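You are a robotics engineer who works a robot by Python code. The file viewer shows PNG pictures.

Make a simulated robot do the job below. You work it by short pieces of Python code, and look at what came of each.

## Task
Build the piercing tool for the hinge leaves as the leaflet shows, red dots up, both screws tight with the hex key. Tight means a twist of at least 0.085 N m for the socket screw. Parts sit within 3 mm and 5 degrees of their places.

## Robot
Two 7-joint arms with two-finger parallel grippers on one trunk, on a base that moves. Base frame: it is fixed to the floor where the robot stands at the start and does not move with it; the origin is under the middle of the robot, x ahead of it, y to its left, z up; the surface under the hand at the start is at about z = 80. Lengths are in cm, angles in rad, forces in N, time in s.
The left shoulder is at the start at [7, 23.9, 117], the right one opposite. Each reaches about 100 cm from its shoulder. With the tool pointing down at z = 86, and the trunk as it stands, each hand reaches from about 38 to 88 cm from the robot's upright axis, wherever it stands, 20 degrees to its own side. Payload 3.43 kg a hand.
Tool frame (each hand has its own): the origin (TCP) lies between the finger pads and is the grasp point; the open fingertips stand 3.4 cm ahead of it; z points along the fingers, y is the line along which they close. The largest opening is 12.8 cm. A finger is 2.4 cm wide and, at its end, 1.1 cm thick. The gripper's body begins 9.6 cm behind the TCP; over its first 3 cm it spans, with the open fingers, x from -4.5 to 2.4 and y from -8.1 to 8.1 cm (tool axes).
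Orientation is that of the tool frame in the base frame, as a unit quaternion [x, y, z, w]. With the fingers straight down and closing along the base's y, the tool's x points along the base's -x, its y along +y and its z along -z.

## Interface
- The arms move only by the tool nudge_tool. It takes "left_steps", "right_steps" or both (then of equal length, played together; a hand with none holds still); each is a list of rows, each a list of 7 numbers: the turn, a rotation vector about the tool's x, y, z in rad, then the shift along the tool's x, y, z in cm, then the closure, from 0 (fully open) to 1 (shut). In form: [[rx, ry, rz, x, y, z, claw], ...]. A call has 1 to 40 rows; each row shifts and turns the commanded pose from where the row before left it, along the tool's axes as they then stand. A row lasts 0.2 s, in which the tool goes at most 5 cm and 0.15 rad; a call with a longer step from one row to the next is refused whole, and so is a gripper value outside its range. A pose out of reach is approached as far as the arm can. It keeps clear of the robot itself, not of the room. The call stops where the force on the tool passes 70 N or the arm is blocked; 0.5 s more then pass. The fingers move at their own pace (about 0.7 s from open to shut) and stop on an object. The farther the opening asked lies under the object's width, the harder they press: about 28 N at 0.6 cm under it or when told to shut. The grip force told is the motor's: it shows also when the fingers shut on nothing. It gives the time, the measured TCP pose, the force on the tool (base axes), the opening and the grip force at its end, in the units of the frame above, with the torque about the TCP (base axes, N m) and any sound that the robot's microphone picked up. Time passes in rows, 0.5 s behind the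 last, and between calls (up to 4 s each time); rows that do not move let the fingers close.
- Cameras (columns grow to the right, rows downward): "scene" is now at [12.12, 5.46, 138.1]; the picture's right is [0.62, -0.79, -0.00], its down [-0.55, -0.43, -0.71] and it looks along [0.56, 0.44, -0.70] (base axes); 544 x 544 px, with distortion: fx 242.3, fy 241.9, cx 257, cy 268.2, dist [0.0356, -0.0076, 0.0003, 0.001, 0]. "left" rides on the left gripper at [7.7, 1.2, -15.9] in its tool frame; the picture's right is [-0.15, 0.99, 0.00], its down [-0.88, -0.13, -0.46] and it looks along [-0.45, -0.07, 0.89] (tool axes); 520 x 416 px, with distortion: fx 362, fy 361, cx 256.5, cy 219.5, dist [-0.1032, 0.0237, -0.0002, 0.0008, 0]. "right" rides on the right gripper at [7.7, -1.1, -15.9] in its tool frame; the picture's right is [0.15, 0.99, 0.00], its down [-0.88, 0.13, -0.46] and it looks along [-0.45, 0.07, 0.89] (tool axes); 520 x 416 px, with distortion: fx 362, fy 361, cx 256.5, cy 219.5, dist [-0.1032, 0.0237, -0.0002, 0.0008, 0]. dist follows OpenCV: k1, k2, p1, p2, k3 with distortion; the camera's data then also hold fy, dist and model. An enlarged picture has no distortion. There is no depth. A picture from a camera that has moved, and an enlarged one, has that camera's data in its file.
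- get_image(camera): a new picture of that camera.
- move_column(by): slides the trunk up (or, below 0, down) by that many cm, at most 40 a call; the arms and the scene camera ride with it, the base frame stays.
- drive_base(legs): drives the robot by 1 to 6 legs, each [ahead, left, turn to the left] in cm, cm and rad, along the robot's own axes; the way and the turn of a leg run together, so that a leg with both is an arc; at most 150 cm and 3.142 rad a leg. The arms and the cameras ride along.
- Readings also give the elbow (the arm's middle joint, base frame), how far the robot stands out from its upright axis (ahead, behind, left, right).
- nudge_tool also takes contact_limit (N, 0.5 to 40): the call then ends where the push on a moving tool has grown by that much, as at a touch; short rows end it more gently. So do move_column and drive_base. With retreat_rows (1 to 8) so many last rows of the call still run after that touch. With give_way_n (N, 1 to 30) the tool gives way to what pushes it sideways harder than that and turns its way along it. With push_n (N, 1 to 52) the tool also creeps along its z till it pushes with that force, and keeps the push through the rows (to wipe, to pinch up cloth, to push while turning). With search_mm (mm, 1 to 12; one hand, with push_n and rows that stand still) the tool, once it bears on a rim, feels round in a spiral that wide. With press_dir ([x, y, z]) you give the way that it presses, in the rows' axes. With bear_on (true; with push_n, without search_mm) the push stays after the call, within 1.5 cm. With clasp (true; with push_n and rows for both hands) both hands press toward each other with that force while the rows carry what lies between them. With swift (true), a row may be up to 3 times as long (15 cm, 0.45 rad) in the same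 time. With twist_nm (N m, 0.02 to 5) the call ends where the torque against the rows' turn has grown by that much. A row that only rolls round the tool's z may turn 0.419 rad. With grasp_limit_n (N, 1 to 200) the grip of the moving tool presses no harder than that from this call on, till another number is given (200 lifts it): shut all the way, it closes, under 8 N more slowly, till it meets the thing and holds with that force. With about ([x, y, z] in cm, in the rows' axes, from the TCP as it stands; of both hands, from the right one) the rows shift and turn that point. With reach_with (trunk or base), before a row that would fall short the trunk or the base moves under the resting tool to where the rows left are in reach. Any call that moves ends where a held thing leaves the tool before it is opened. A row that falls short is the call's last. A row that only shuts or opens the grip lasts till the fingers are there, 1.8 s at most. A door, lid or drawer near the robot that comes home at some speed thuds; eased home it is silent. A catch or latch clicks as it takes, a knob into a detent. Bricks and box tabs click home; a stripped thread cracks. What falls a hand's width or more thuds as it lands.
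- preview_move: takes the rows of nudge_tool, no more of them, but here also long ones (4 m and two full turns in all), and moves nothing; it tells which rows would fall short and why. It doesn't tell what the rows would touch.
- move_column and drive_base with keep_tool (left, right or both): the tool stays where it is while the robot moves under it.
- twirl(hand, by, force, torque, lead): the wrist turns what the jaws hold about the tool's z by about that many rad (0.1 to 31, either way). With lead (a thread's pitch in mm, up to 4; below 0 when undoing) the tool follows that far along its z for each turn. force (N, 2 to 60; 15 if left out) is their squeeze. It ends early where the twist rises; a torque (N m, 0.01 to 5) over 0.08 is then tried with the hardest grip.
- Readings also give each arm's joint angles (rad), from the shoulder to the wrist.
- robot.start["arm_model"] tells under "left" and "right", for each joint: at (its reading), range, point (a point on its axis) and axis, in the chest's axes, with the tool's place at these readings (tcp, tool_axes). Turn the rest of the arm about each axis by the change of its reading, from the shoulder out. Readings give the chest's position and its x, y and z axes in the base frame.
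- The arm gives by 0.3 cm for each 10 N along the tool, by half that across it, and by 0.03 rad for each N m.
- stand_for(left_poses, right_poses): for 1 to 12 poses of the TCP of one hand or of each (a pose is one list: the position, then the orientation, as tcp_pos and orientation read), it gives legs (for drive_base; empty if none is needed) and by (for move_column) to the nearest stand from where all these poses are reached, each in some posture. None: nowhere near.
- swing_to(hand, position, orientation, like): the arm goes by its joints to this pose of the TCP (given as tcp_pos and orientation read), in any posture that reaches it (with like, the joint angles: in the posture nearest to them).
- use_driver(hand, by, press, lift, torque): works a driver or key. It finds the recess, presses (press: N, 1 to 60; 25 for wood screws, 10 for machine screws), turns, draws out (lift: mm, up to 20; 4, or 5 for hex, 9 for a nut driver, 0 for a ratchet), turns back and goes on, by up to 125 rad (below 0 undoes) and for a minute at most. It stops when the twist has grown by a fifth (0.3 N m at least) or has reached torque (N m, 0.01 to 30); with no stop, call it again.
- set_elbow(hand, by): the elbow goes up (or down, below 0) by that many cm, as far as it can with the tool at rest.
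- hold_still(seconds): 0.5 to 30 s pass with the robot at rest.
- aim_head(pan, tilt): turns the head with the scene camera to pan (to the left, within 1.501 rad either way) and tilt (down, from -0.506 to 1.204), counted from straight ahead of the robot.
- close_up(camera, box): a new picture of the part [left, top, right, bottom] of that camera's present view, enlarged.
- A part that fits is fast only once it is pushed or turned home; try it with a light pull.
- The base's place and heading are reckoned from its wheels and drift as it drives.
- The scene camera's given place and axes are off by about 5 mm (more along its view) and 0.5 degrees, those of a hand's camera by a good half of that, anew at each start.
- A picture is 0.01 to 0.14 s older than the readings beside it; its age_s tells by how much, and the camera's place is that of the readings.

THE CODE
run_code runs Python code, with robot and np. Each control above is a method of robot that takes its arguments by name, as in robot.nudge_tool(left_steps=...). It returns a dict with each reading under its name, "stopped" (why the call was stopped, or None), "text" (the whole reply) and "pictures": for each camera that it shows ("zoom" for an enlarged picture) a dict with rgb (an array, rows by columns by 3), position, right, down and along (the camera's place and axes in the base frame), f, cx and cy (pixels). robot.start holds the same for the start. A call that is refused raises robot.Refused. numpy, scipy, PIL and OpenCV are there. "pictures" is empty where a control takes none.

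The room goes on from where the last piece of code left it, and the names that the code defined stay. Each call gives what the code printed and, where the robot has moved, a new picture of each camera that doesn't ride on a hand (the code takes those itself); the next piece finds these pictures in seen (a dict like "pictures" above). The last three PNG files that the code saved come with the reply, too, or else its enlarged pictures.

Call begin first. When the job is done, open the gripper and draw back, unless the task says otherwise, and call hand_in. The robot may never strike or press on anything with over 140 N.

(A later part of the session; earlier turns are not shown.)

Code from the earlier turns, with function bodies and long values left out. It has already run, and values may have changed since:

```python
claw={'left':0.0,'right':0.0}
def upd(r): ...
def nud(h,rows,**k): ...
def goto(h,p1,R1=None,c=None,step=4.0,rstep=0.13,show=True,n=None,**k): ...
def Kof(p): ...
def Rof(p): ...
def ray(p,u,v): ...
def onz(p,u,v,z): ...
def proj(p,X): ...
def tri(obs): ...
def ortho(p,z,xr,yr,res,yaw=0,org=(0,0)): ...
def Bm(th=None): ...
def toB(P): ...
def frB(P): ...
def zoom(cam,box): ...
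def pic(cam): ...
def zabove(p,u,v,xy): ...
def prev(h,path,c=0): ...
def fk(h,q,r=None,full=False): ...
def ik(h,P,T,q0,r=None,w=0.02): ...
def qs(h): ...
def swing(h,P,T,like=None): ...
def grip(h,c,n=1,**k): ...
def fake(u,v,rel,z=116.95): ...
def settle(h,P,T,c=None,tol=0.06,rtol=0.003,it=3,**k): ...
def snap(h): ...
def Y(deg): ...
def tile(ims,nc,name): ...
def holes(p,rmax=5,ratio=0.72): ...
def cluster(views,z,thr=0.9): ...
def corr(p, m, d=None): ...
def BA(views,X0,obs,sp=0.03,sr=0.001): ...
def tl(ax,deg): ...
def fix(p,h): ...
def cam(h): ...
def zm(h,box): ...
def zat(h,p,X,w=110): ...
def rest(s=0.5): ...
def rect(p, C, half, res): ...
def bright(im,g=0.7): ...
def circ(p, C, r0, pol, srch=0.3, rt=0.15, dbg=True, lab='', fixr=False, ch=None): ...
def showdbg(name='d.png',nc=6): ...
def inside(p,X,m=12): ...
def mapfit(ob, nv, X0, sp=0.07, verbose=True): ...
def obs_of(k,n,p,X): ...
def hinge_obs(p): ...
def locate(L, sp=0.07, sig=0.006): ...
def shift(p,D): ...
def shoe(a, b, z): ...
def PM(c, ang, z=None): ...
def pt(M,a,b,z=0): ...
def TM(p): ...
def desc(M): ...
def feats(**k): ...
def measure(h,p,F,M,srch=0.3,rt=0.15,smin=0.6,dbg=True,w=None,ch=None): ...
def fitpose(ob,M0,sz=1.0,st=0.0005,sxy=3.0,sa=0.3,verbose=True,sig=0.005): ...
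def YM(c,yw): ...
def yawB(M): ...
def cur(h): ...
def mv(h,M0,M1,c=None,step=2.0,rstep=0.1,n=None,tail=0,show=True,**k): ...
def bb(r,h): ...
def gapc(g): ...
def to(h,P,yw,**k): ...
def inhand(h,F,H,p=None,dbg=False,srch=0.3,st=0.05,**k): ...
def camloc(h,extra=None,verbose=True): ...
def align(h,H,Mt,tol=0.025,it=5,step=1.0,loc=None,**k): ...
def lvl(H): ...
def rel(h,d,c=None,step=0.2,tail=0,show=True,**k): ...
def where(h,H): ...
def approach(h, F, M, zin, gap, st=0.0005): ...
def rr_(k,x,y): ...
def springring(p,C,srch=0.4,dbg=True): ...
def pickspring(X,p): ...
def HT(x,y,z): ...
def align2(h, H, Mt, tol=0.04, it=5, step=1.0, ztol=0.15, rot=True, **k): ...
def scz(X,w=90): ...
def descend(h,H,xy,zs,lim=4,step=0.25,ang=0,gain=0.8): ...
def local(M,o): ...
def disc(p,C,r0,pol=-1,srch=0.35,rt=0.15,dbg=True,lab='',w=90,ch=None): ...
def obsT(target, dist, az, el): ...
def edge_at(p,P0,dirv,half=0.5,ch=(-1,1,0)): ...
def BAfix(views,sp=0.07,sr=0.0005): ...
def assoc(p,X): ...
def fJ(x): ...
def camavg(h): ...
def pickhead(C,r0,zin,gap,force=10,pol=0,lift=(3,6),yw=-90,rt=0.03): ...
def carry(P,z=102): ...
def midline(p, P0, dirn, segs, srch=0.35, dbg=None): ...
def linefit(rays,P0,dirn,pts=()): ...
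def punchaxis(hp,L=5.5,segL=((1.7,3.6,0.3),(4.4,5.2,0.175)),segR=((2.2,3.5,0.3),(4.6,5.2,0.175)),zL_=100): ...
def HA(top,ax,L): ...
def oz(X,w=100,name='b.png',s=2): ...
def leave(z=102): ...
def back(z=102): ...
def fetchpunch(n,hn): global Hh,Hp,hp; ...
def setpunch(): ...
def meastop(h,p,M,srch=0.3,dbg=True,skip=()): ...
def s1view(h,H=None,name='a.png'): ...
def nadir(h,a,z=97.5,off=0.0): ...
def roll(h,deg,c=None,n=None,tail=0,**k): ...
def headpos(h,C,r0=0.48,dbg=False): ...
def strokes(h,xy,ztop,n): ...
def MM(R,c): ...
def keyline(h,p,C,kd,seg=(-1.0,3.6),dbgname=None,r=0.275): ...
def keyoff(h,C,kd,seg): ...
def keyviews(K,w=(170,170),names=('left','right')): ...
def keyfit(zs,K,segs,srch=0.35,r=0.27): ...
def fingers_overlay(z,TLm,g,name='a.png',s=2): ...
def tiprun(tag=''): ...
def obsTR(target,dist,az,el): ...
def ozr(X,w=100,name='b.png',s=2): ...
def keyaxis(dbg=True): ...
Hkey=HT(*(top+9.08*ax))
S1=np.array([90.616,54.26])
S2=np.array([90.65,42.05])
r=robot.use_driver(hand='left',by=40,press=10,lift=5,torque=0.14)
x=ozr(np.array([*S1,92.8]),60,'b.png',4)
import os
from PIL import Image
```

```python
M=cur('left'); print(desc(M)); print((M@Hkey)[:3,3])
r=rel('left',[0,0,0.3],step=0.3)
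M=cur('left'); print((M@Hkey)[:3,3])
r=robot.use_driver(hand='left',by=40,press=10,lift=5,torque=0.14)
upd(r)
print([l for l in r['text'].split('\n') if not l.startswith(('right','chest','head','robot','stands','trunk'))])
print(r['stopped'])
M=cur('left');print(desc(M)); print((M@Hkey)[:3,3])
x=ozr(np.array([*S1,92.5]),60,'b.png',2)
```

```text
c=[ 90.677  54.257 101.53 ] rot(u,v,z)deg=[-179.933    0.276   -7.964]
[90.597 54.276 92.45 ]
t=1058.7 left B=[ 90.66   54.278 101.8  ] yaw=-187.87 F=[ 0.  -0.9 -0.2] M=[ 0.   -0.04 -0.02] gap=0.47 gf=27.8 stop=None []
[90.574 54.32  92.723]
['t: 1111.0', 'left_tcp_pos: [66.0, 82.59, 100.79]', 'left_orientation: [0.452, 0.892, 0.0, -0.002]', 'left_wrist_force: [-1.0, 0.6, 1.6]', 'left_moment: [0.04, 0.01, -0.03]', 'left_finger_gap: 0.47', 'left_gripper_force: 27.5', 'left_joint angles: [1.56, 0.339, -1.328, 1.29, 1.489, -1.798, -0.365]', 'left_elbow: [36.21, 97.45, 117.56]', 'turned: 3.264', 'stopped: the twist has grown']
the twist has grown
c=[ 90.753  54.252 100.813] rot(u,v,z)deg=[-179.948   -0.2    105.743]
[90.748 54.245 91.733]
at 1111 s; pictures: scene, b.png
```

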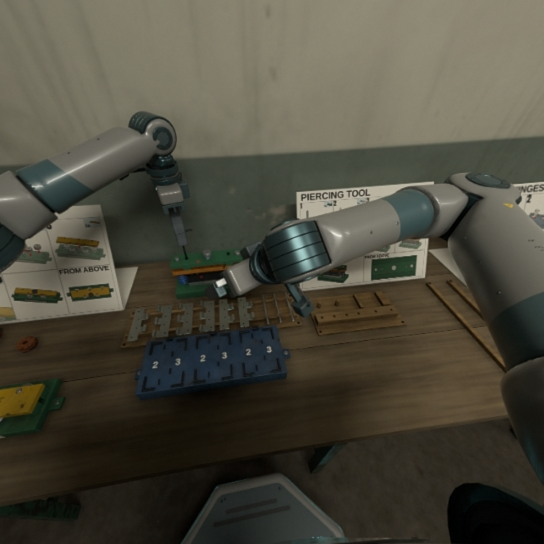

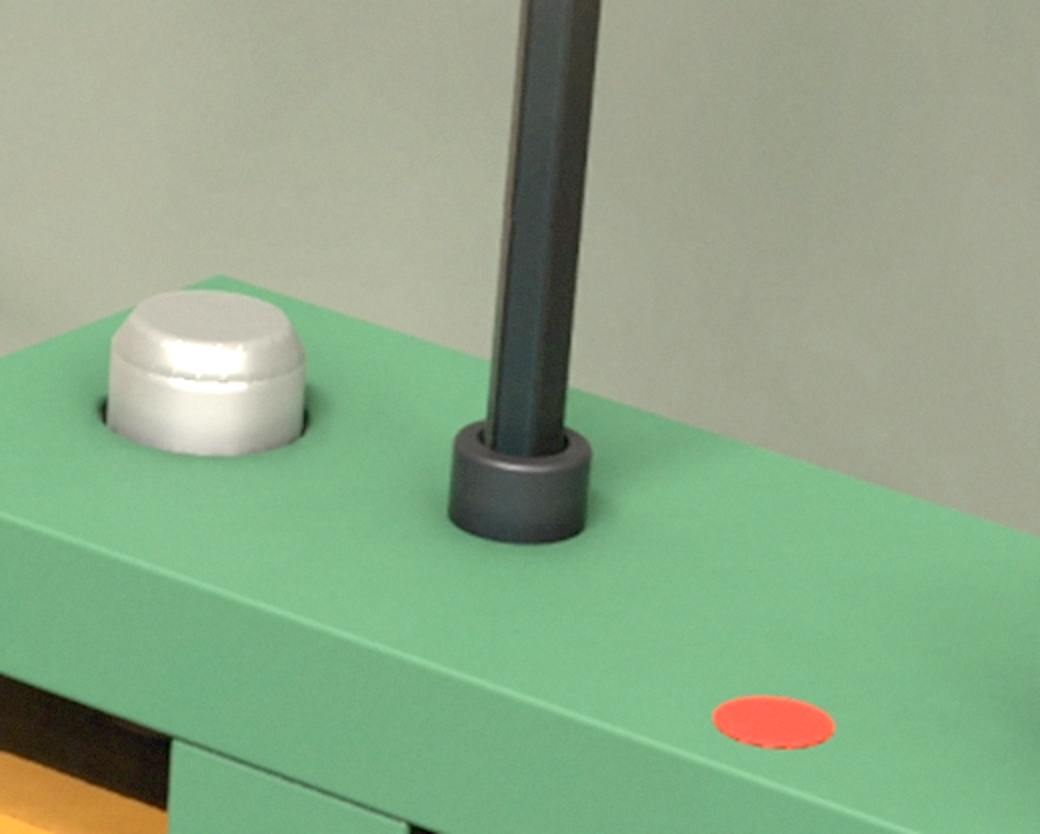

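```python
ms=[]
for i in range(6):
    r=robot.hold_still(seconds=1.0); upd(r)
    ms.append(r['left_moment']); print(r['left_moment'],r['left_wrist_force'])
print([l for l in r['text'].split('\n') if not l.startswith(('right','chest','head','robot','stands','trunk'))])
print(np.mean(ms,0),np.std(ms,0))
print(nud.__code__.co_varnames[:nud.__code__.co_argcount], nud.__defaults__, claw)
```

```text
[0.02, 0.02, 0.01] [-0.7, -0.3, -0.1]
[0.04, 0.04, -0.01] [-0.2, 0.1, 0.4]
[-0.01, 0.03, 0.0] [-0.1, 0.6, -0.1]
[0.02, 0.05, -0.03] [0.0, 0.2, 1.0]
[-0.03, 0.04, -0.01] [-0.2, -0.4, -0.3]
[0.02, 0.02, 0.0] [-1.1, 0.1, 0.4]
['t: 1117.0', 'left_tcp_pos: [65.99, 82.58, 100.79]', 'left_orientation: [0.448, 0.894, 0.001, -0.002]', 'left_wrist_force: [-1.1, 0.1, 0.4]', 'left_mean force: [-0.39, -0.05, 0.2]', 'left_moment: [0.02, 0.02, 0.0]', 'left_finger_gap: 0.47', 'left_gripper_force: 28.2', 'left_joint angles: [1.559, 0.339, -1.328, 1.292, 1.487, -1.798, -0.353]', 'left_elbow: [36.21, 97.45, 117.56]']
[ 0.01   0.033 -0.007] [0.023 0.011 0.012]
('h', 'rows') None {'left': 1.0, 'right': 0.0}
at 1117 s; pictures: scene
```

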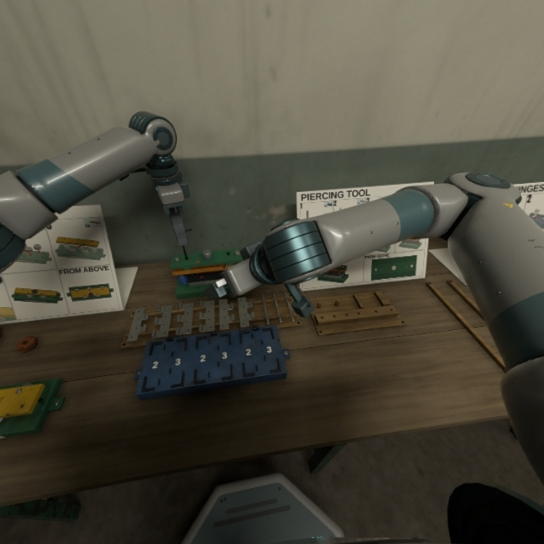

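```python
def mz(n=4):
    ms=[];fs=[]
    for i in range(n):
        r=robot.hold_still(seconds=0.5); upd(r); ms.append(r['left_moment']); fs.append(r['left_wrist_force'])
    return np.mean(ms,0),np.mean(fs,0),r
def probe(nmax=12,da=0.03,lim=0.12):
    tot=0
    for i in range(nmax):
        r=robot.nudge_tool(left_steps=[[0,0,da,0,0,0,1.0]]); upd(r); tot+=da
        m,f,r2=mz(4)
        snd=[l for l in r['text'].split('\n') if 'sound' in l or 'heard' in l]
        print(round(tot,3),'M',m.round(3),'F',f.round(1),'j7',r2['left_joint angles'][6],'gap',r2['left_finger_gap'],snd)
        if m[2]>lim: break
    return tot
tot=probe(nmax=8)
```

```text
0.03 M [ 0.012 -0.04   0.03 ] F [0.2 0.2 0. ] j7 -0.382 gap 0.47 []
0.06 M [-0.01   0.005  0.055] F [-0.6 -0.2 -0.2] j7 -0.412 gap 0.47 []
0.09 M [-0.042  0.048  0.075] F [-1.1  0.1  0.4] j7 -0.442 gap 0.47 []
0.12 M [-0.162 -0.012  0.062] F [-0.5 -1.6  2.8] j7 -0.482 gap 0.47 []
0.15 M [-0.105 -0.048  0.065] F [ 0.6 -0.8  2.7] j7 -0.496 gap 0.47 []
0.18 M [-0.05   0.055  0.03 ] F [-1.2 -0.3  3.4] j7 -0.536 gap 0.47 []
0.21 M [-0.158  0.01   0.097] F [-0.2 -1.5  3.1] j7 -0.562 gap 0.47 []
0.24 M [-0.118  0.018  0.108] F [-0.8 -0.7  0. ] j7 -0.595 gap 0.47 []
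at 1139 s; pictures: scene
```

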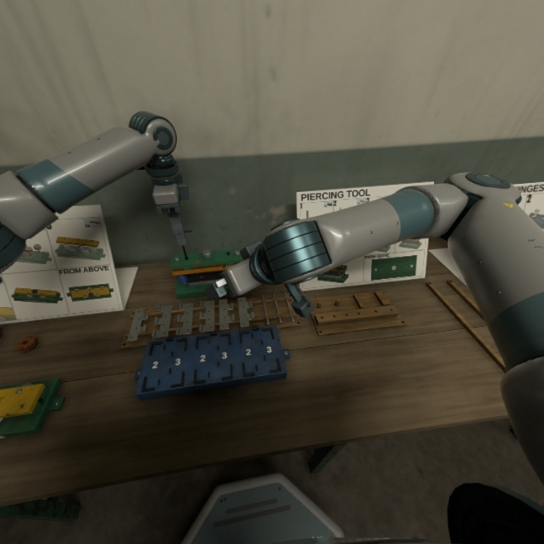

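```python
tot=probe(nmax=6,da=0.03,lim=0.14)
m,f,_=mz(8); print(m,f)
x=ozr(np.array([*S1,92.5]),80,'b.png',2)
```

```text
0.03 M [-0.06   0.11   0.112] F [-1.8 -0.3  0.2] j7 -0.623 gap 0.47 []
0.06 M [-0.028  0.115  0.068] F [-1.8 -0.2 -0.4] j7 -0.656 gap 0.47 []
0.09 M [-0.03   0.21   0.105] F [-2.8 -0.   0.1] j7 -0.691 gap 0.47 []
0.12 M [-0.055  0.12   0.088] F [-2.2 -0.7  0. ] j7 -0.714 gap 0.47 []
0.15 M [-0.158  0.047  0.112] F [-0.4 -1.9  0.1] j7 -0.749 gap 0.47 []
0.18 M [-0.12  0.1   0.12] F [-1.3 -1.4  2.8] j7 -0.775 gap 0.47 []
[-0.099  0.091  0.062] [-1.45  -1.175  2.675]
at 1159 s; pictures: scene, b.png
```

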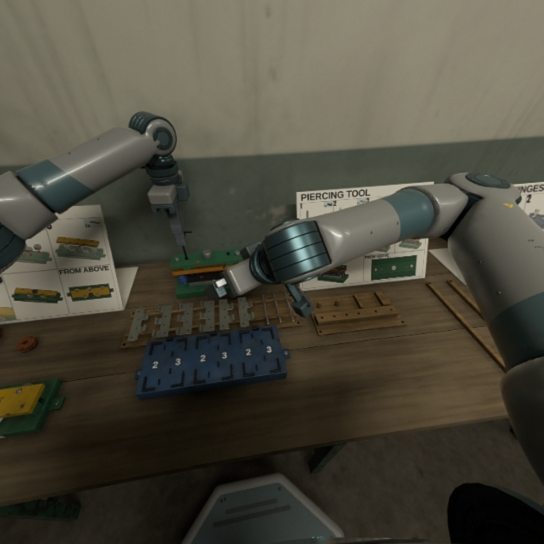

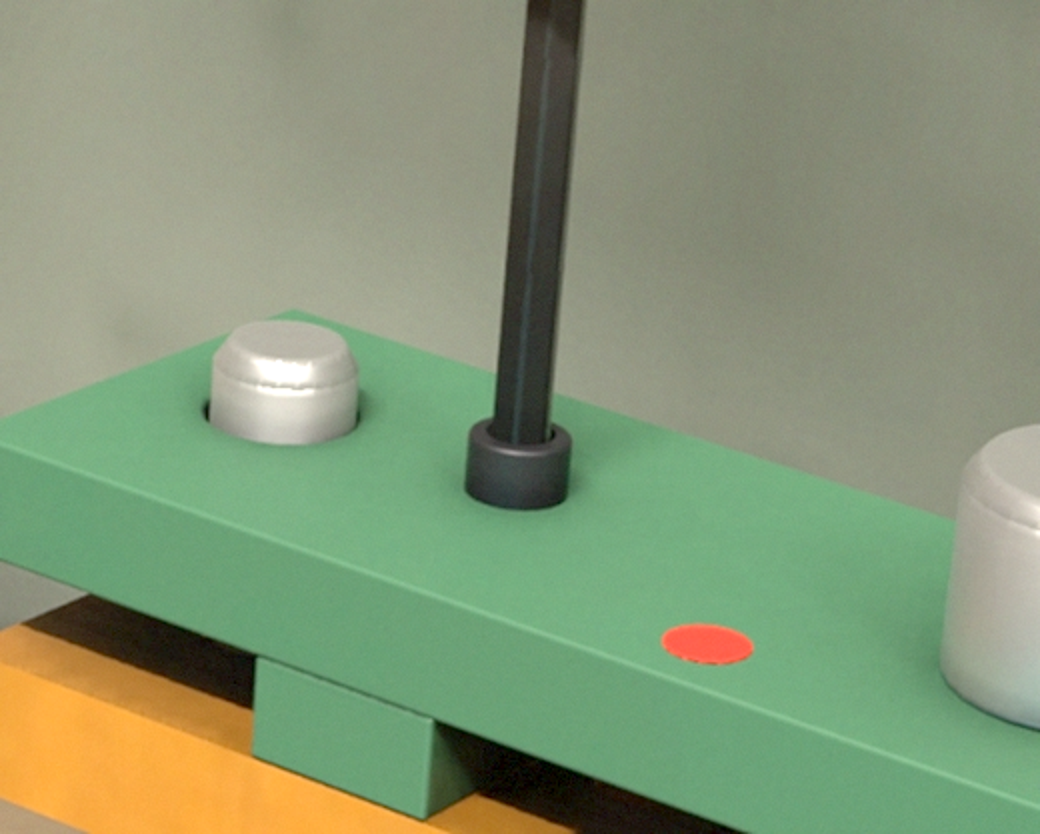

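```python
r=robot.nudge_tool(left_steps=[[0,0,-0.03,0,0,0,1.0]]*2); upd(r)
m,f,r2=mz(6); print('unloaded',m.round(3),f.round(1),r2['left_joint angles'][6])
j0=r2['left_joint angles'][6]
r=robot.nudge_tool(left_steps=[[0,0,0.02,0,0,0,1.0]]*25,twist_nm=0.15); upd(r)
print([l for l in r['text'].split('\n') if not l.startswith(('right','chest','head','robot','stands','trunk'))])
print('turned',j0-r['left_joint angles'][6])
for i in range(3):
    m,f,r2=mz(3); print(m.round(3),f.round(1),r2['left_joint angles'][6])
```

```text
unloaded [-0.028  0.123  0.018] [-1.  -0.7  2.5] -0.721
['t: 1164.6', 'left_tcp_pos: [65.92, 82.57, 100.82]', 'left_orientation: [0.623, 0.782, 0.0, -0.003]', 'left_wrist_force: [-0.6, 0.0, 0.9]', 'left_moment: [0.01, 0.04, 0.09]', 'left_finger_gap: 0.47', 'left_gripper_force: 28.3', 'left_joint angles: [1.557, 0.339, -1.323, 1.29, 1.485, -1.801, -0.768]', 'left_elbow: [36.21, 97.34, 117.89]', "left joints allow a turn about the tool's z of: [2.094, -3.84]", 'stopped in row 4 (left hand): the torque grew by the amount asked; the commanded pose is now the measured one']
turned 0.04700000000000004
[-0.023  0.033  0.083] [-0.8 -0.5 -0.1] -0.768
[-0.007  0.05   0.057] [-0.2 -0.6  0. ] -0.768
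[-0.007  0.05   0.1  ] [-0.2 -0.3  0.4] -0.766
at 1169 s; pictures: scene
```

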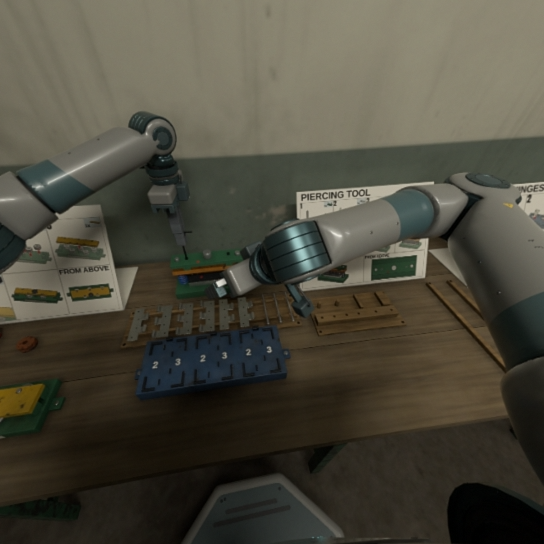

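```python
def probe(nmax=12,da=0.03,lim=0.12,n=6):
    tot=0
    for i in range(nmax):
        r=robot.nudge_tool(left_steps=[[0,0,da,0,0,0,1.0]]); upd(r); tot+=da
        m,f,r2=mz(n)
        snd=[l for l in (r['text']+r2['text']).split('\n') if 'sound' in l or 'heard' in l or 'crack' in l]
        print(round(tot,3),'first',r['left_moment'][2],'M',m.round(3),'F',f.round(1),'j7',r2['left_joint angles'][6],'gap',r2['left_finger_gap'],snd)
        if m[2]>lim or snd: break
    return tot
tot=probe(nmax=8,da=0.04,lim=0.145)
```

```text
0.04 first 0.21 M [-0.037  0.052  0.075] F [-0.6 -0.3 -3. ] j7 -0.808 gap 0.47 []
0.08 first 0.19 M [-0.007  0.037  0.09 ] F [-0.6 -0.6 -0.3] j7 -0.85 gap 0.47 []
0.12 first 0.23 M [-0.02   0.045  0.142] F [-0.6 -0.5  0.4] j7 -0.89 gap 0.48 []
0.16 first 0.26 M [0.002 0.047 0.16 ] F [-0.8 -0.2 -0.2] j7 -0.932 gap 0.48 []
at 1185 s; pictures: scene
```

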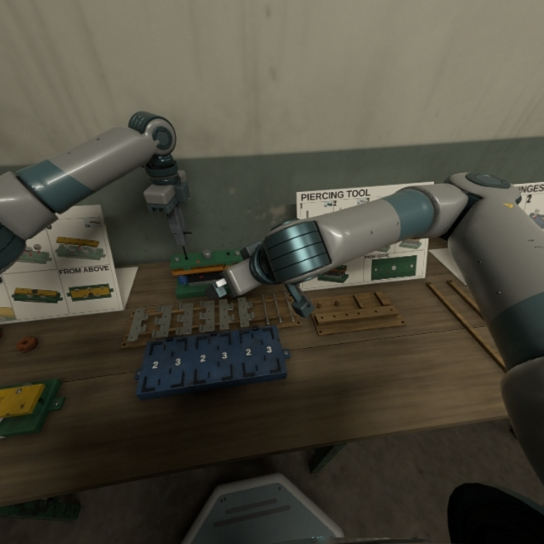

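```python
for i in range(5):
    r=robot.nudge_tool(left_steps=[[0,0,-0.025,0,0,0,1.0]]); upd(r)
    m,f,r2=mz(3); print(r['left_moment'][2],m.round(3),f.round(1),r2['left_finger_gap'])
    if m[2]<0.03: break
for i in range(3):
    r=rel('left',[0,0,0.25],step=0.25)
r=rel('left',[0,0,1.5],step=0.5)
x=ozr(np.array([*S1,93]),80,'b.png',2)
top,ax=keyaxis(); print(top,ax,top+9.08*ax,Hkey[:3,3])
```

```text
0.06 [0.007 0.033 0.057] [-0.3 -0.2 -0.3] 0.47
0.0 [0.01 0.05 0.01] [-0.4 -0.3  0.2] 0.47
t=1189.5 left B=[ 90.678  54.271 100.83 ] yaw=-103.77 F=[-0.4 -0.8 -3.1] M=[-0.    0.05  0.  ] gap=0.47 gf=27.9 stop=None []
t=1190.4 left B=[ 90.655  54.407 101.45 ] yaw=-103.77 F=[ 0.4 -0.5  0.3] M=[ 0.02 -0.04  0.  ] gap=0.47 gf=27.6 stop=None []
t=1190.9 left B=[ 90.725  54.253 101.42 ] yaw=-103.77 F=[-0.8 -0.4 -0.4] M=[-0.    0.02  0.06] gap=0.47 gf=27.2 stop=None []
t=1191.9 left B=[ 90.729  54.262 103.02 ] yaw=-103.77 F=[ 0.3  0.2 -0.1] M=[ 0.01 -0.03 -0.02] gap=0.47 gf=28.2 stop=None []
  key top [0.132 0.05  0.   ] lean [-0.464 -0.079] tip [0.058 0.037 9.08 ] 0.58 0.64
[0.132 0.05  0.   ] [-0.008 -0.001  1.   ] [0.058 0.037 9.08 ] [-0.038  0.002  9.08 ]
at 1192 s; pictures: scene, b.png, d.png
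```

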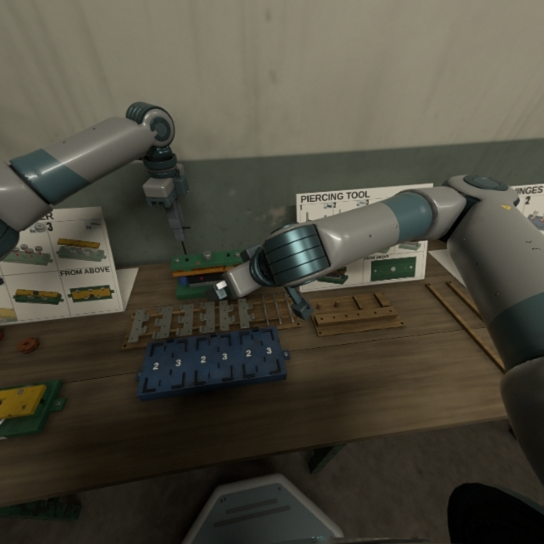

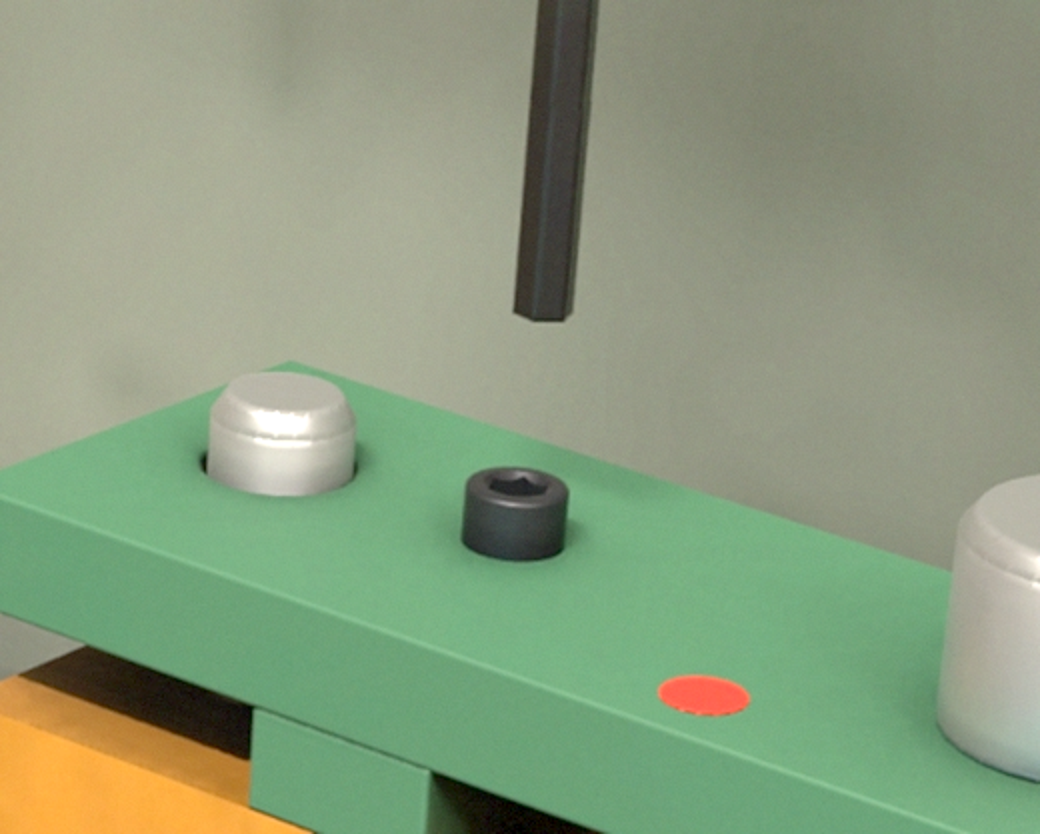

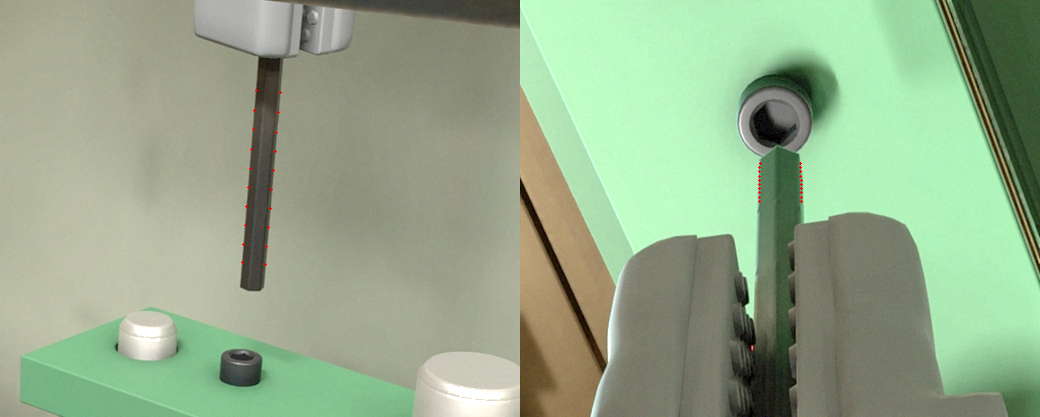

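```python
Hkey=HT(*(top+9.08*ax))
r=rel('left',[0,0,1.6],step=0.8)
M=cur('left'); P=M[:3,3]
r=to('left',[90.65,42.05,104.6],-60,step=1.5,contact_limit=5)
top,ax=keyaxis(); Hkey=HT(*(top+9.08*ax))
W,_=where('left',Hkey)
x=ozr(np.array([*S2,93.5]),100,'b.png',2)
```

```text
t=1192.8 left B=[ 90.591  54.378 104.54 ] yaw=-103.77 F=[-0.7  0.5 -0.8] M=[-0.   -0.01  0.02] gap=0.47 gf=27.9 stop=None []
t=1198.3 left B=[ 90.859  41.904 104.52 ] yaw=-59.76 F=[0.1 0.3 0. ] M=[ 0.02 -0.01 -0.02] gap=0.47 gf=27.8 stop=None []
  key top [0.015 0.037 0.   ] lean [-0.393 -0.202] tip [-0.047  0.005  9.08 ] 0.63 0.55
  part c=[90.792 41.888 95.491] rot(u,v,z)deg=[ 0.275 -0.239 30.199] off [ 0.147 -6.282]
at 1198 s; pictures: scene, d.png, b.png
```

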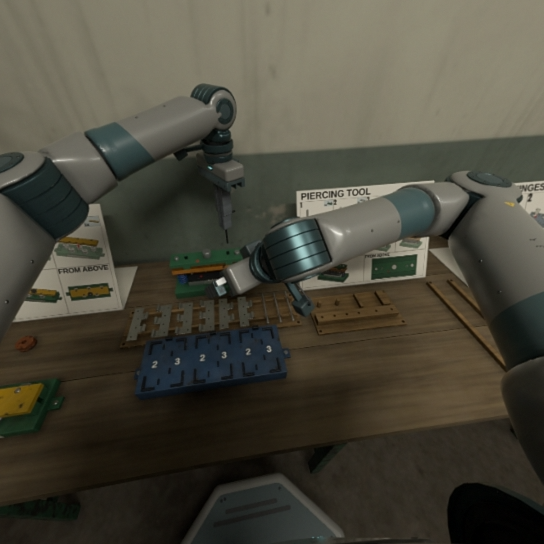

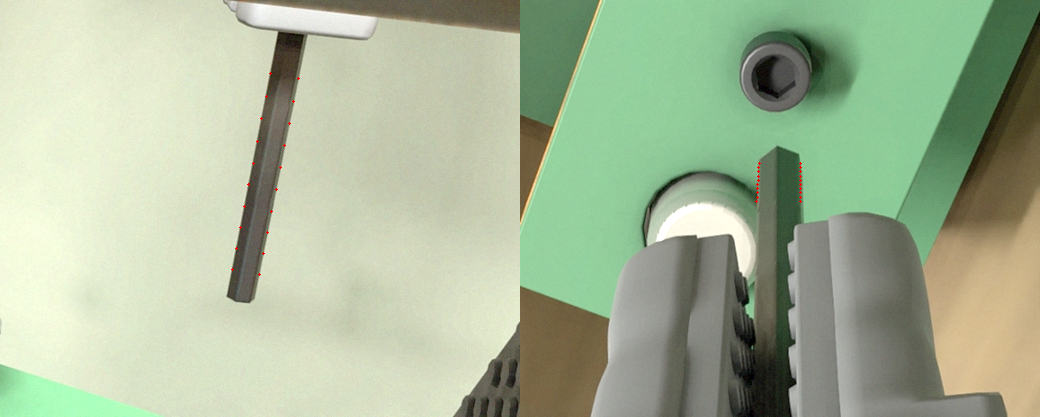

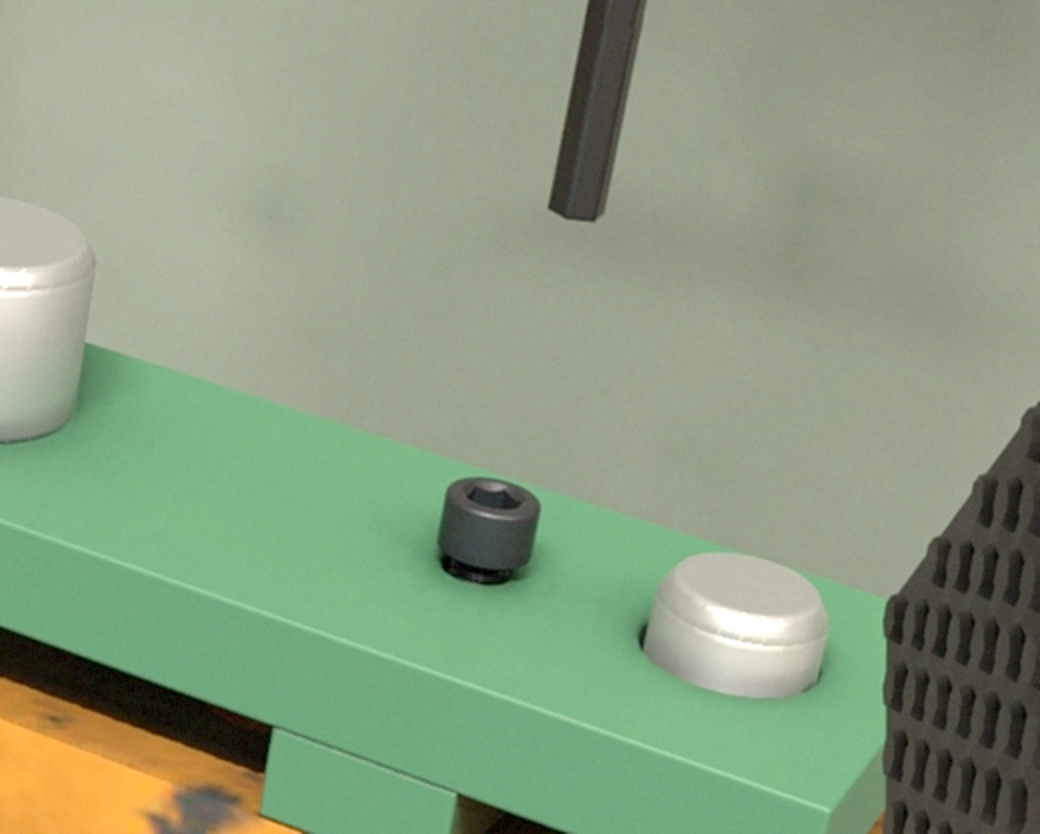

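```python
align2('left',Hkey,PM([*S2,93.05],np.radians(30)),tol=0.06,it=4,contact_limit=3,step=0.6)
W,p=where('left',Hkey)
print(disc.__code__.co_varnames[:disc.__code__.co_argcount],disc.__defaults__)
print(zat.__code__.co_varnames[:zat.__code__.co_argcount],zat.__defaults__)
x=ozr(np.array([*S2,92.8]),60,'b.png',2)
z=zat('left',p,frB(np.array([*S2,92.5])),w=50)
from PIL import ImageDraw
im=Image.fromarray(z['rgb']).resize((1040,834)); d=ImageDraw.Draw(im)
for X,col in [(np.array([*S2,92.45]),'red'),(np.array([W[0,3],W[1,3],92.45]),'yellow'),(W[:3,3],'cyan')]:
    q=np.array(proj(z,frB(X))).ravel()[:2]*2+0.5; d.ellipse([q[0]-3,q[1]-3,q[0]+3,q[1]+3],outline=col)
im.save('a.png')
```

```text
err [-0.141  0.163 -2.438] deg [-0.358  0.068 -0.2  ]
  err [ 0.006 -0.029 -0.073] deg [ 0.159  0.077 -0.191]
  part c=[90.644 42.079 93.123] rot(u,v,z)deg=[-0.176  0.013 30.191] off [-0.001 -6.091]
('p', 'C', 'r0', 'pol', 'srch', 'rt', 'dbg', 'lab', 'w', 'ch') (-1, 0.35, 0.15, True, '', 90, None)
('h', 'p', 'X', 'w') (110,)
at 1200 s; pictures: scene, b.png, a.png
```

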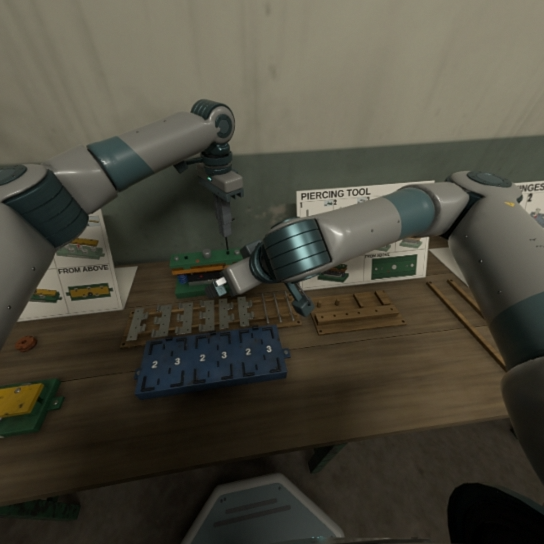

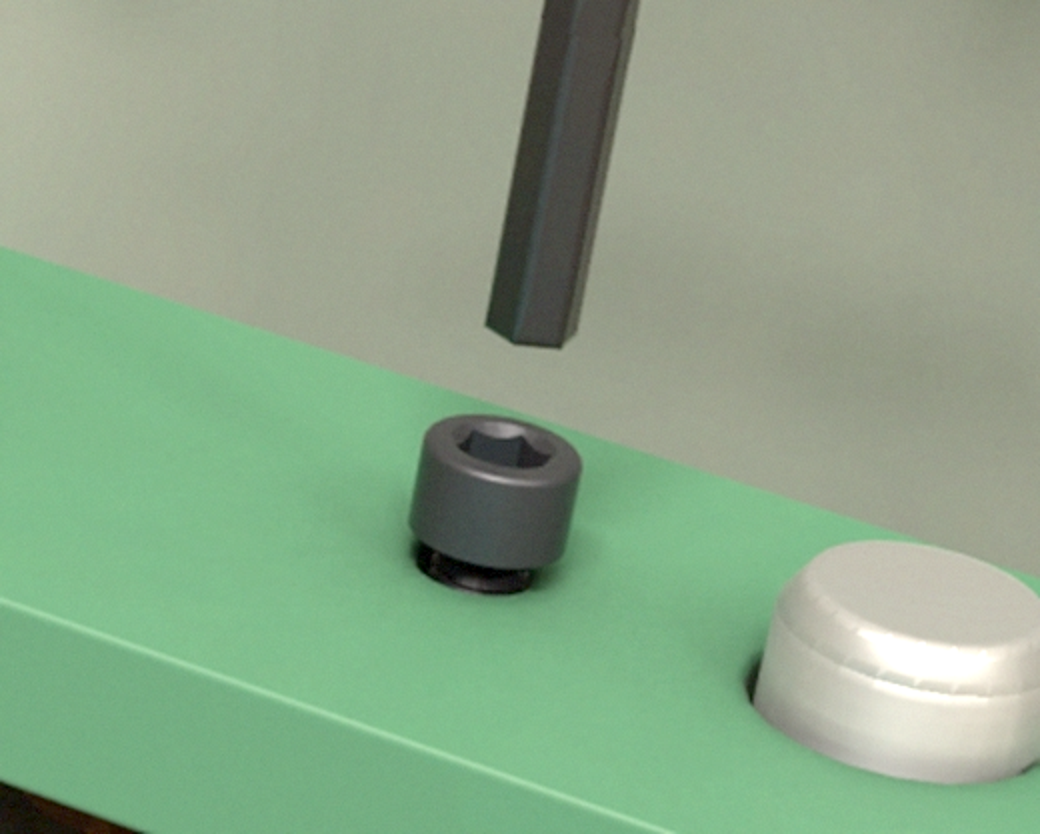

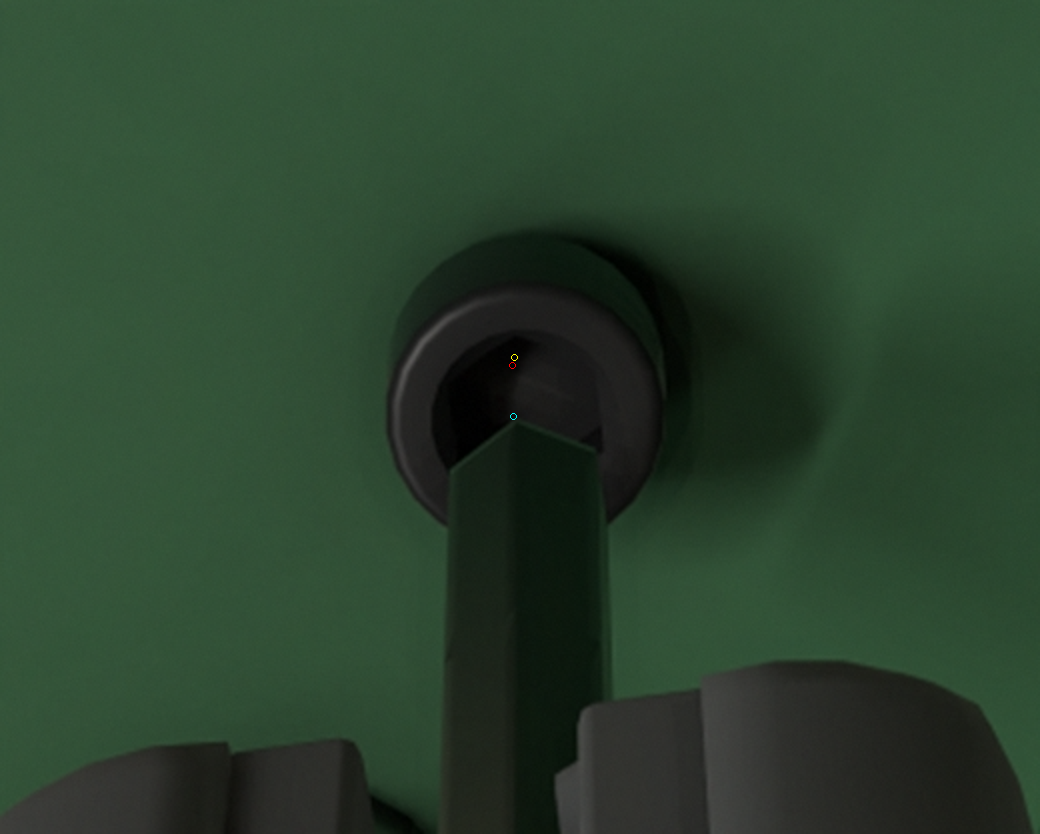

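```python
r=rel('left',[-0.04,0.06,-0.15],step=0.2)
def drv(torque=0.14):
    r=robot.use_driver(hand='left',by=40,press=10,lift=5,torque=torque); upd(r)
    print([l for l in r['text'].split('\n') if not l.startswith(('right','chest','head','robot','stands','trunk'))])
    M=cur('left');print(desc(M)); print((M@Hkey)[:3,3])
    return r
r=drv()
x=ozr(np.array([*S2,92.5]),60,'b.png',2)
```

```text
t=1200.6 left B=[ 90.676  42.186 102.01 ] yaw=-59.76 F=[ 0.4  0.  -0.5] M=[ 0.02 -0.01  0.  ] gap=0.47 gf=27.8 stop=None []
['t: 1259.8', 'left_tcp_pos: [70.01, 71.2, 101.78]', 'left_orientation: [0.999, 0.045, 0.003, 0.002]', 'left_wrist_force: [-0.4, -0.1, -0.9]', 'left_moment: [0.0, 0.01, 0.01]', 'left_finger_gap: 0.47', 'left_gripper_force: 28.0', 'left_joint angles: [1.576, 0.087, -1.279, 1.112, 1.438, -1.824, -2.41]', 'left_elbow: [41.29, 88.21, 117.33]', 'turned: 6.615']
c=[ 90.51   42.202 101.756] rot(u,v,z)deg=[179.733  -0.407 -15.293]
[90.514 42.152 92.676]
at 1260 s; pictures: scene, b.png
```

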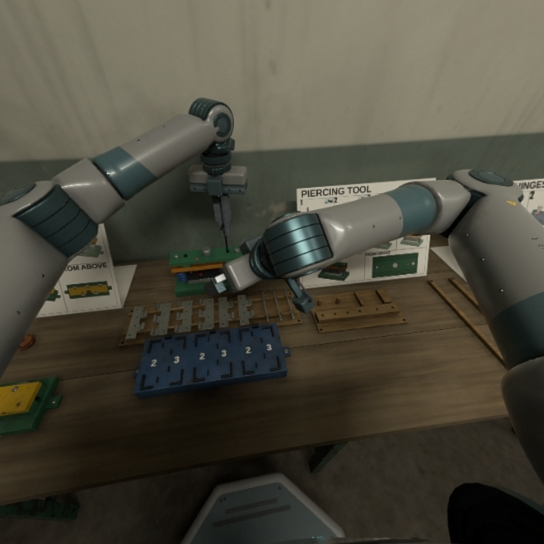

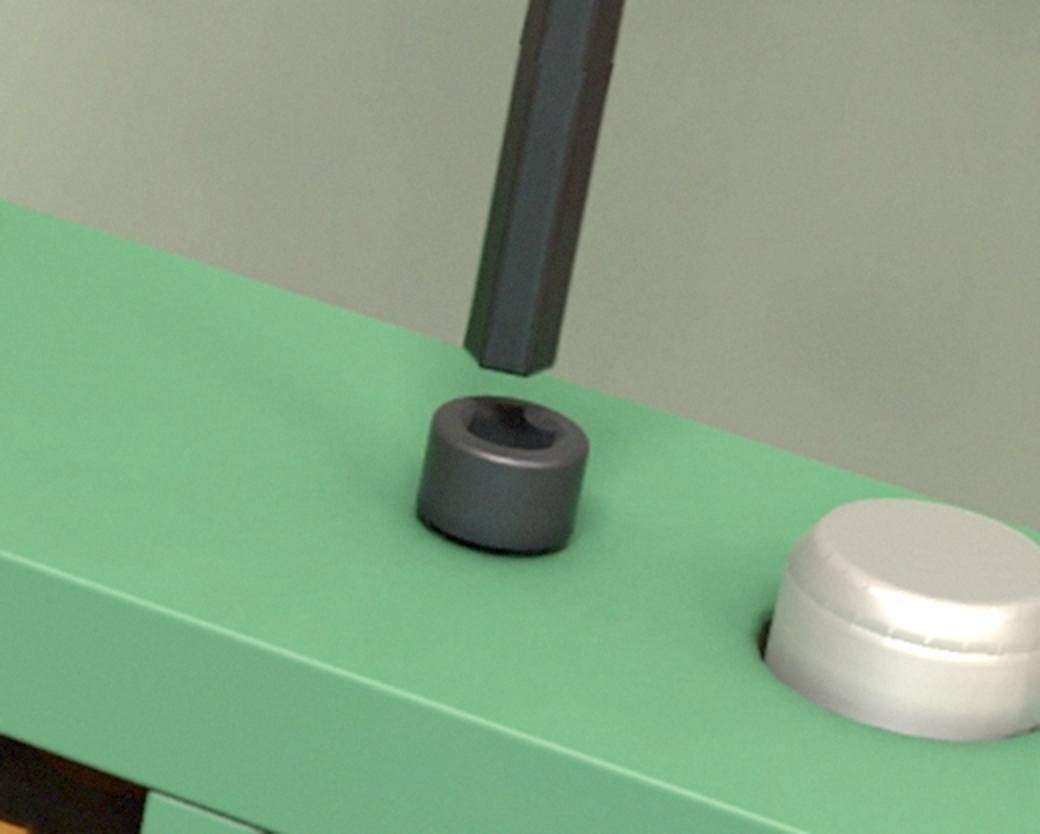

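```python
r=drv()
x=ozr(np.array([*S2,92.5]),60,'b.png',2)
```

```text
['t: 1281.4', 'left_tcp_pos: [70.18, 71.43, 100.93]', 'left_orientation: [0.886, 0.465, -0.001, 0.003]', 'left_wrist_force: [-0.8, -1.4, 0.8]', 'left_moment: [-0.1, 0.06, -0.04]', 'left_finger_gap: 0.47', 'left_gripper_force: 27.5', 'left_joint angles: [1.58, 0.087, -1.307, 1.103, 1.457, -1.803, -1.538]', 'left_elbow: [40.99, 88.16, 117.28]', 'turned: 7.627', 'stopped: the twist has grown']
c=[ 90.675  42.252 100.905] rot(u,v,z)deg=[179.739   0.096  34.984]
[90.651 42.179 91.825]
at 1281 s; pictures: scene, b.png
```

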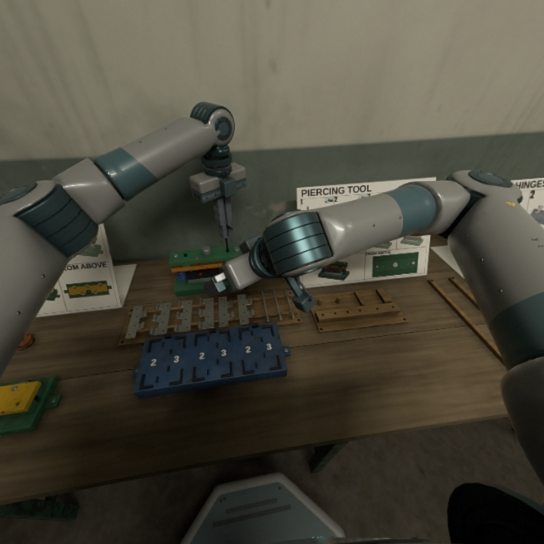

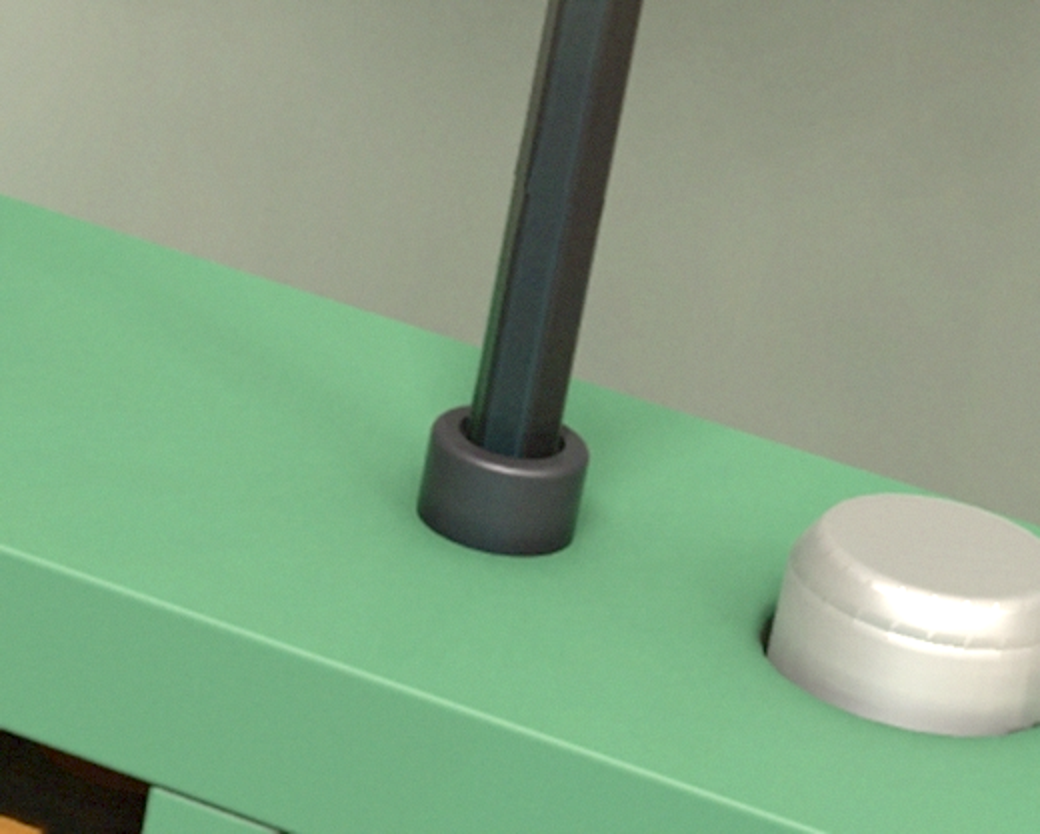

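```python
tot=probe(nmax=16,da=0.04,lim=0.135,n=5)
```

```text
0.04 first 0.02 M [-0.072  0.044  0.008] F [-0.6 -1.   2.6] j7 -1.564 gap 0.47 []
0.08 first 0.03 M [-0.088  0.026  0.008] F [-0.5 -1.4  2.7] j7 -1.6 gap 0.47 []
0.12 first -0.01 M [-0.056 -0.096  0.016] F [ 1.1 -0.9  2.3] j7 -1.639 gap 0.47 []
0.16 first 0.09 M [0.026 0.046 0.074] F [-0.3  0.6  0.4] j7 -1.674 gap 0.47 []
0.2 first 0.16 M [0.066 0.096 0.12 ] F [-0.7  0.8  2.8] j7 -1.719 gap 0.47 []
0.24 first 0.16 M [-0.05   0.026  0.112] F [ 0.6 -0.4  0.2] j7 -1.754 gap 0.47 []
0.28 first 0.19 M [-0.064  0.06   0.102] F [-0.  -1.6 -0.1] j7 -1.796 gap 0.47 []
0.32 first 0.16 M [-0.07   0.006  0.132] F [ 0.8 -0.6  0.2] j7 -1.834 gap 0.47 []
0.36 first 0.25 M [0.05  0.056 0.082] F [-0.1  0.2  0.1] j7 -1.874 gap 0.47 []
0.4 first 0.21 M [0.04  0.042 0.132] F [ 0.4 -0.3  0.2] j7 -1.915 gap 0.47 []
0.44 first 0.17 M [0.064 0.048 0.084] F [-0.5  0.4  0.1] j7 -1.96 gap 0.47 []
0.48 first 0.19 M [-0.032  0.066  0.104] F [-0.3 -0.5  2.5] j7 -2.002 gap 0.47 []
0.52 first 0.25 M [-0.02   0.152  0.164] F [-1.1 -1.2  0.1] j7 -2.037 gap 0.48 []
at 1324 s; pictures: scene
```

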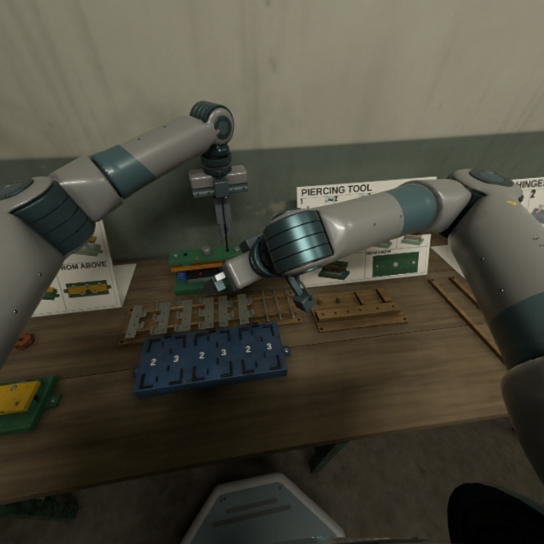

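```python
for i in range(5):
    r=robot.nudge_tool(left_steps=[[0,0,-0.025,0,0,0,1.0]]); upd(r)
    m,f,r2=mz(3); print(r['left_moment'][2],m.round(3),f.round(1),r2['left_finger_gap'])
    if m[2]<0.03: break
S2pose=cur('left').copy()
for i in range(3):
    r=rel('left',[0,0,0.25],step=0.25)
r=rel('left',[0,0,3.0],step=0.6)
x=ozr(np.array([*S2,92.8]),80,'b.png',2)
r=to('left',[90.65,54.28,104.6],-103.77,step=1.5,contact_limit=5)
top,ax=keyaxis(); Hkey=HT(*(top+9.08*ax))
W,_=where('left',Hkey)
```

```text
0.05 [-0.06   0.113  0.04 ] [-0.5 -0.7 -0.1] 0.47
0.01 [ 0.033  0.043 -0.003] [-0.9  0.6  0.1] 0.47
t=1328.9 left B=[ 90.667  42.104 100.91 ] yaw=-171.18 F=[-0.8  0.4 -2.9] M=[-0.02  0.1   0.03] gap=0.47 gf=27.7 stop=None []
t=1329.9 left B=[ 90.704  42.176 101.28 ] yaw=-171.18 F=[ 1.  -0.3 -0.7] M=[-0.   -0.01 -0.01] gap=0.47 gf=27.5 stop=None []
t=1330.4 left B=[ 90.701  42.252 101.65 ] yaw=-171.32 F=[0.2 0.  0.1] M=[ 0.02 -0.02 -0.03] gap=0.47 gf=28.1 stop=None []
t=1331.9 left B=[ 90.614  42.135 104.64 ] yaw=-171.32 F=[ 0.2  0.2 -0.1] M=[-0.01 -0.01 -0.03] gap=0.47 gf=28.5 stop=None []
t=1337.4 left B=[ 90.59   54.549 104.51 ] yaw=-104.01 F=[ 0.6 -1.   0.1] M=[-0.02 -0.02 -0.01] gap=0.47 gf=28.0 stop=None []
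  key top [ 0.157  0.055 -0.   ] lean [-0.546 -0.147] tip [0.071 0.032 9.079] 0.58 0.65
  part c=[90.787 54.508 95.276] rot(u,v,z)deg=[ -0.061   0.043 -14.102] off [0.142 6.338]
at 1337 s; pictures: scene, b.png, d.png
```

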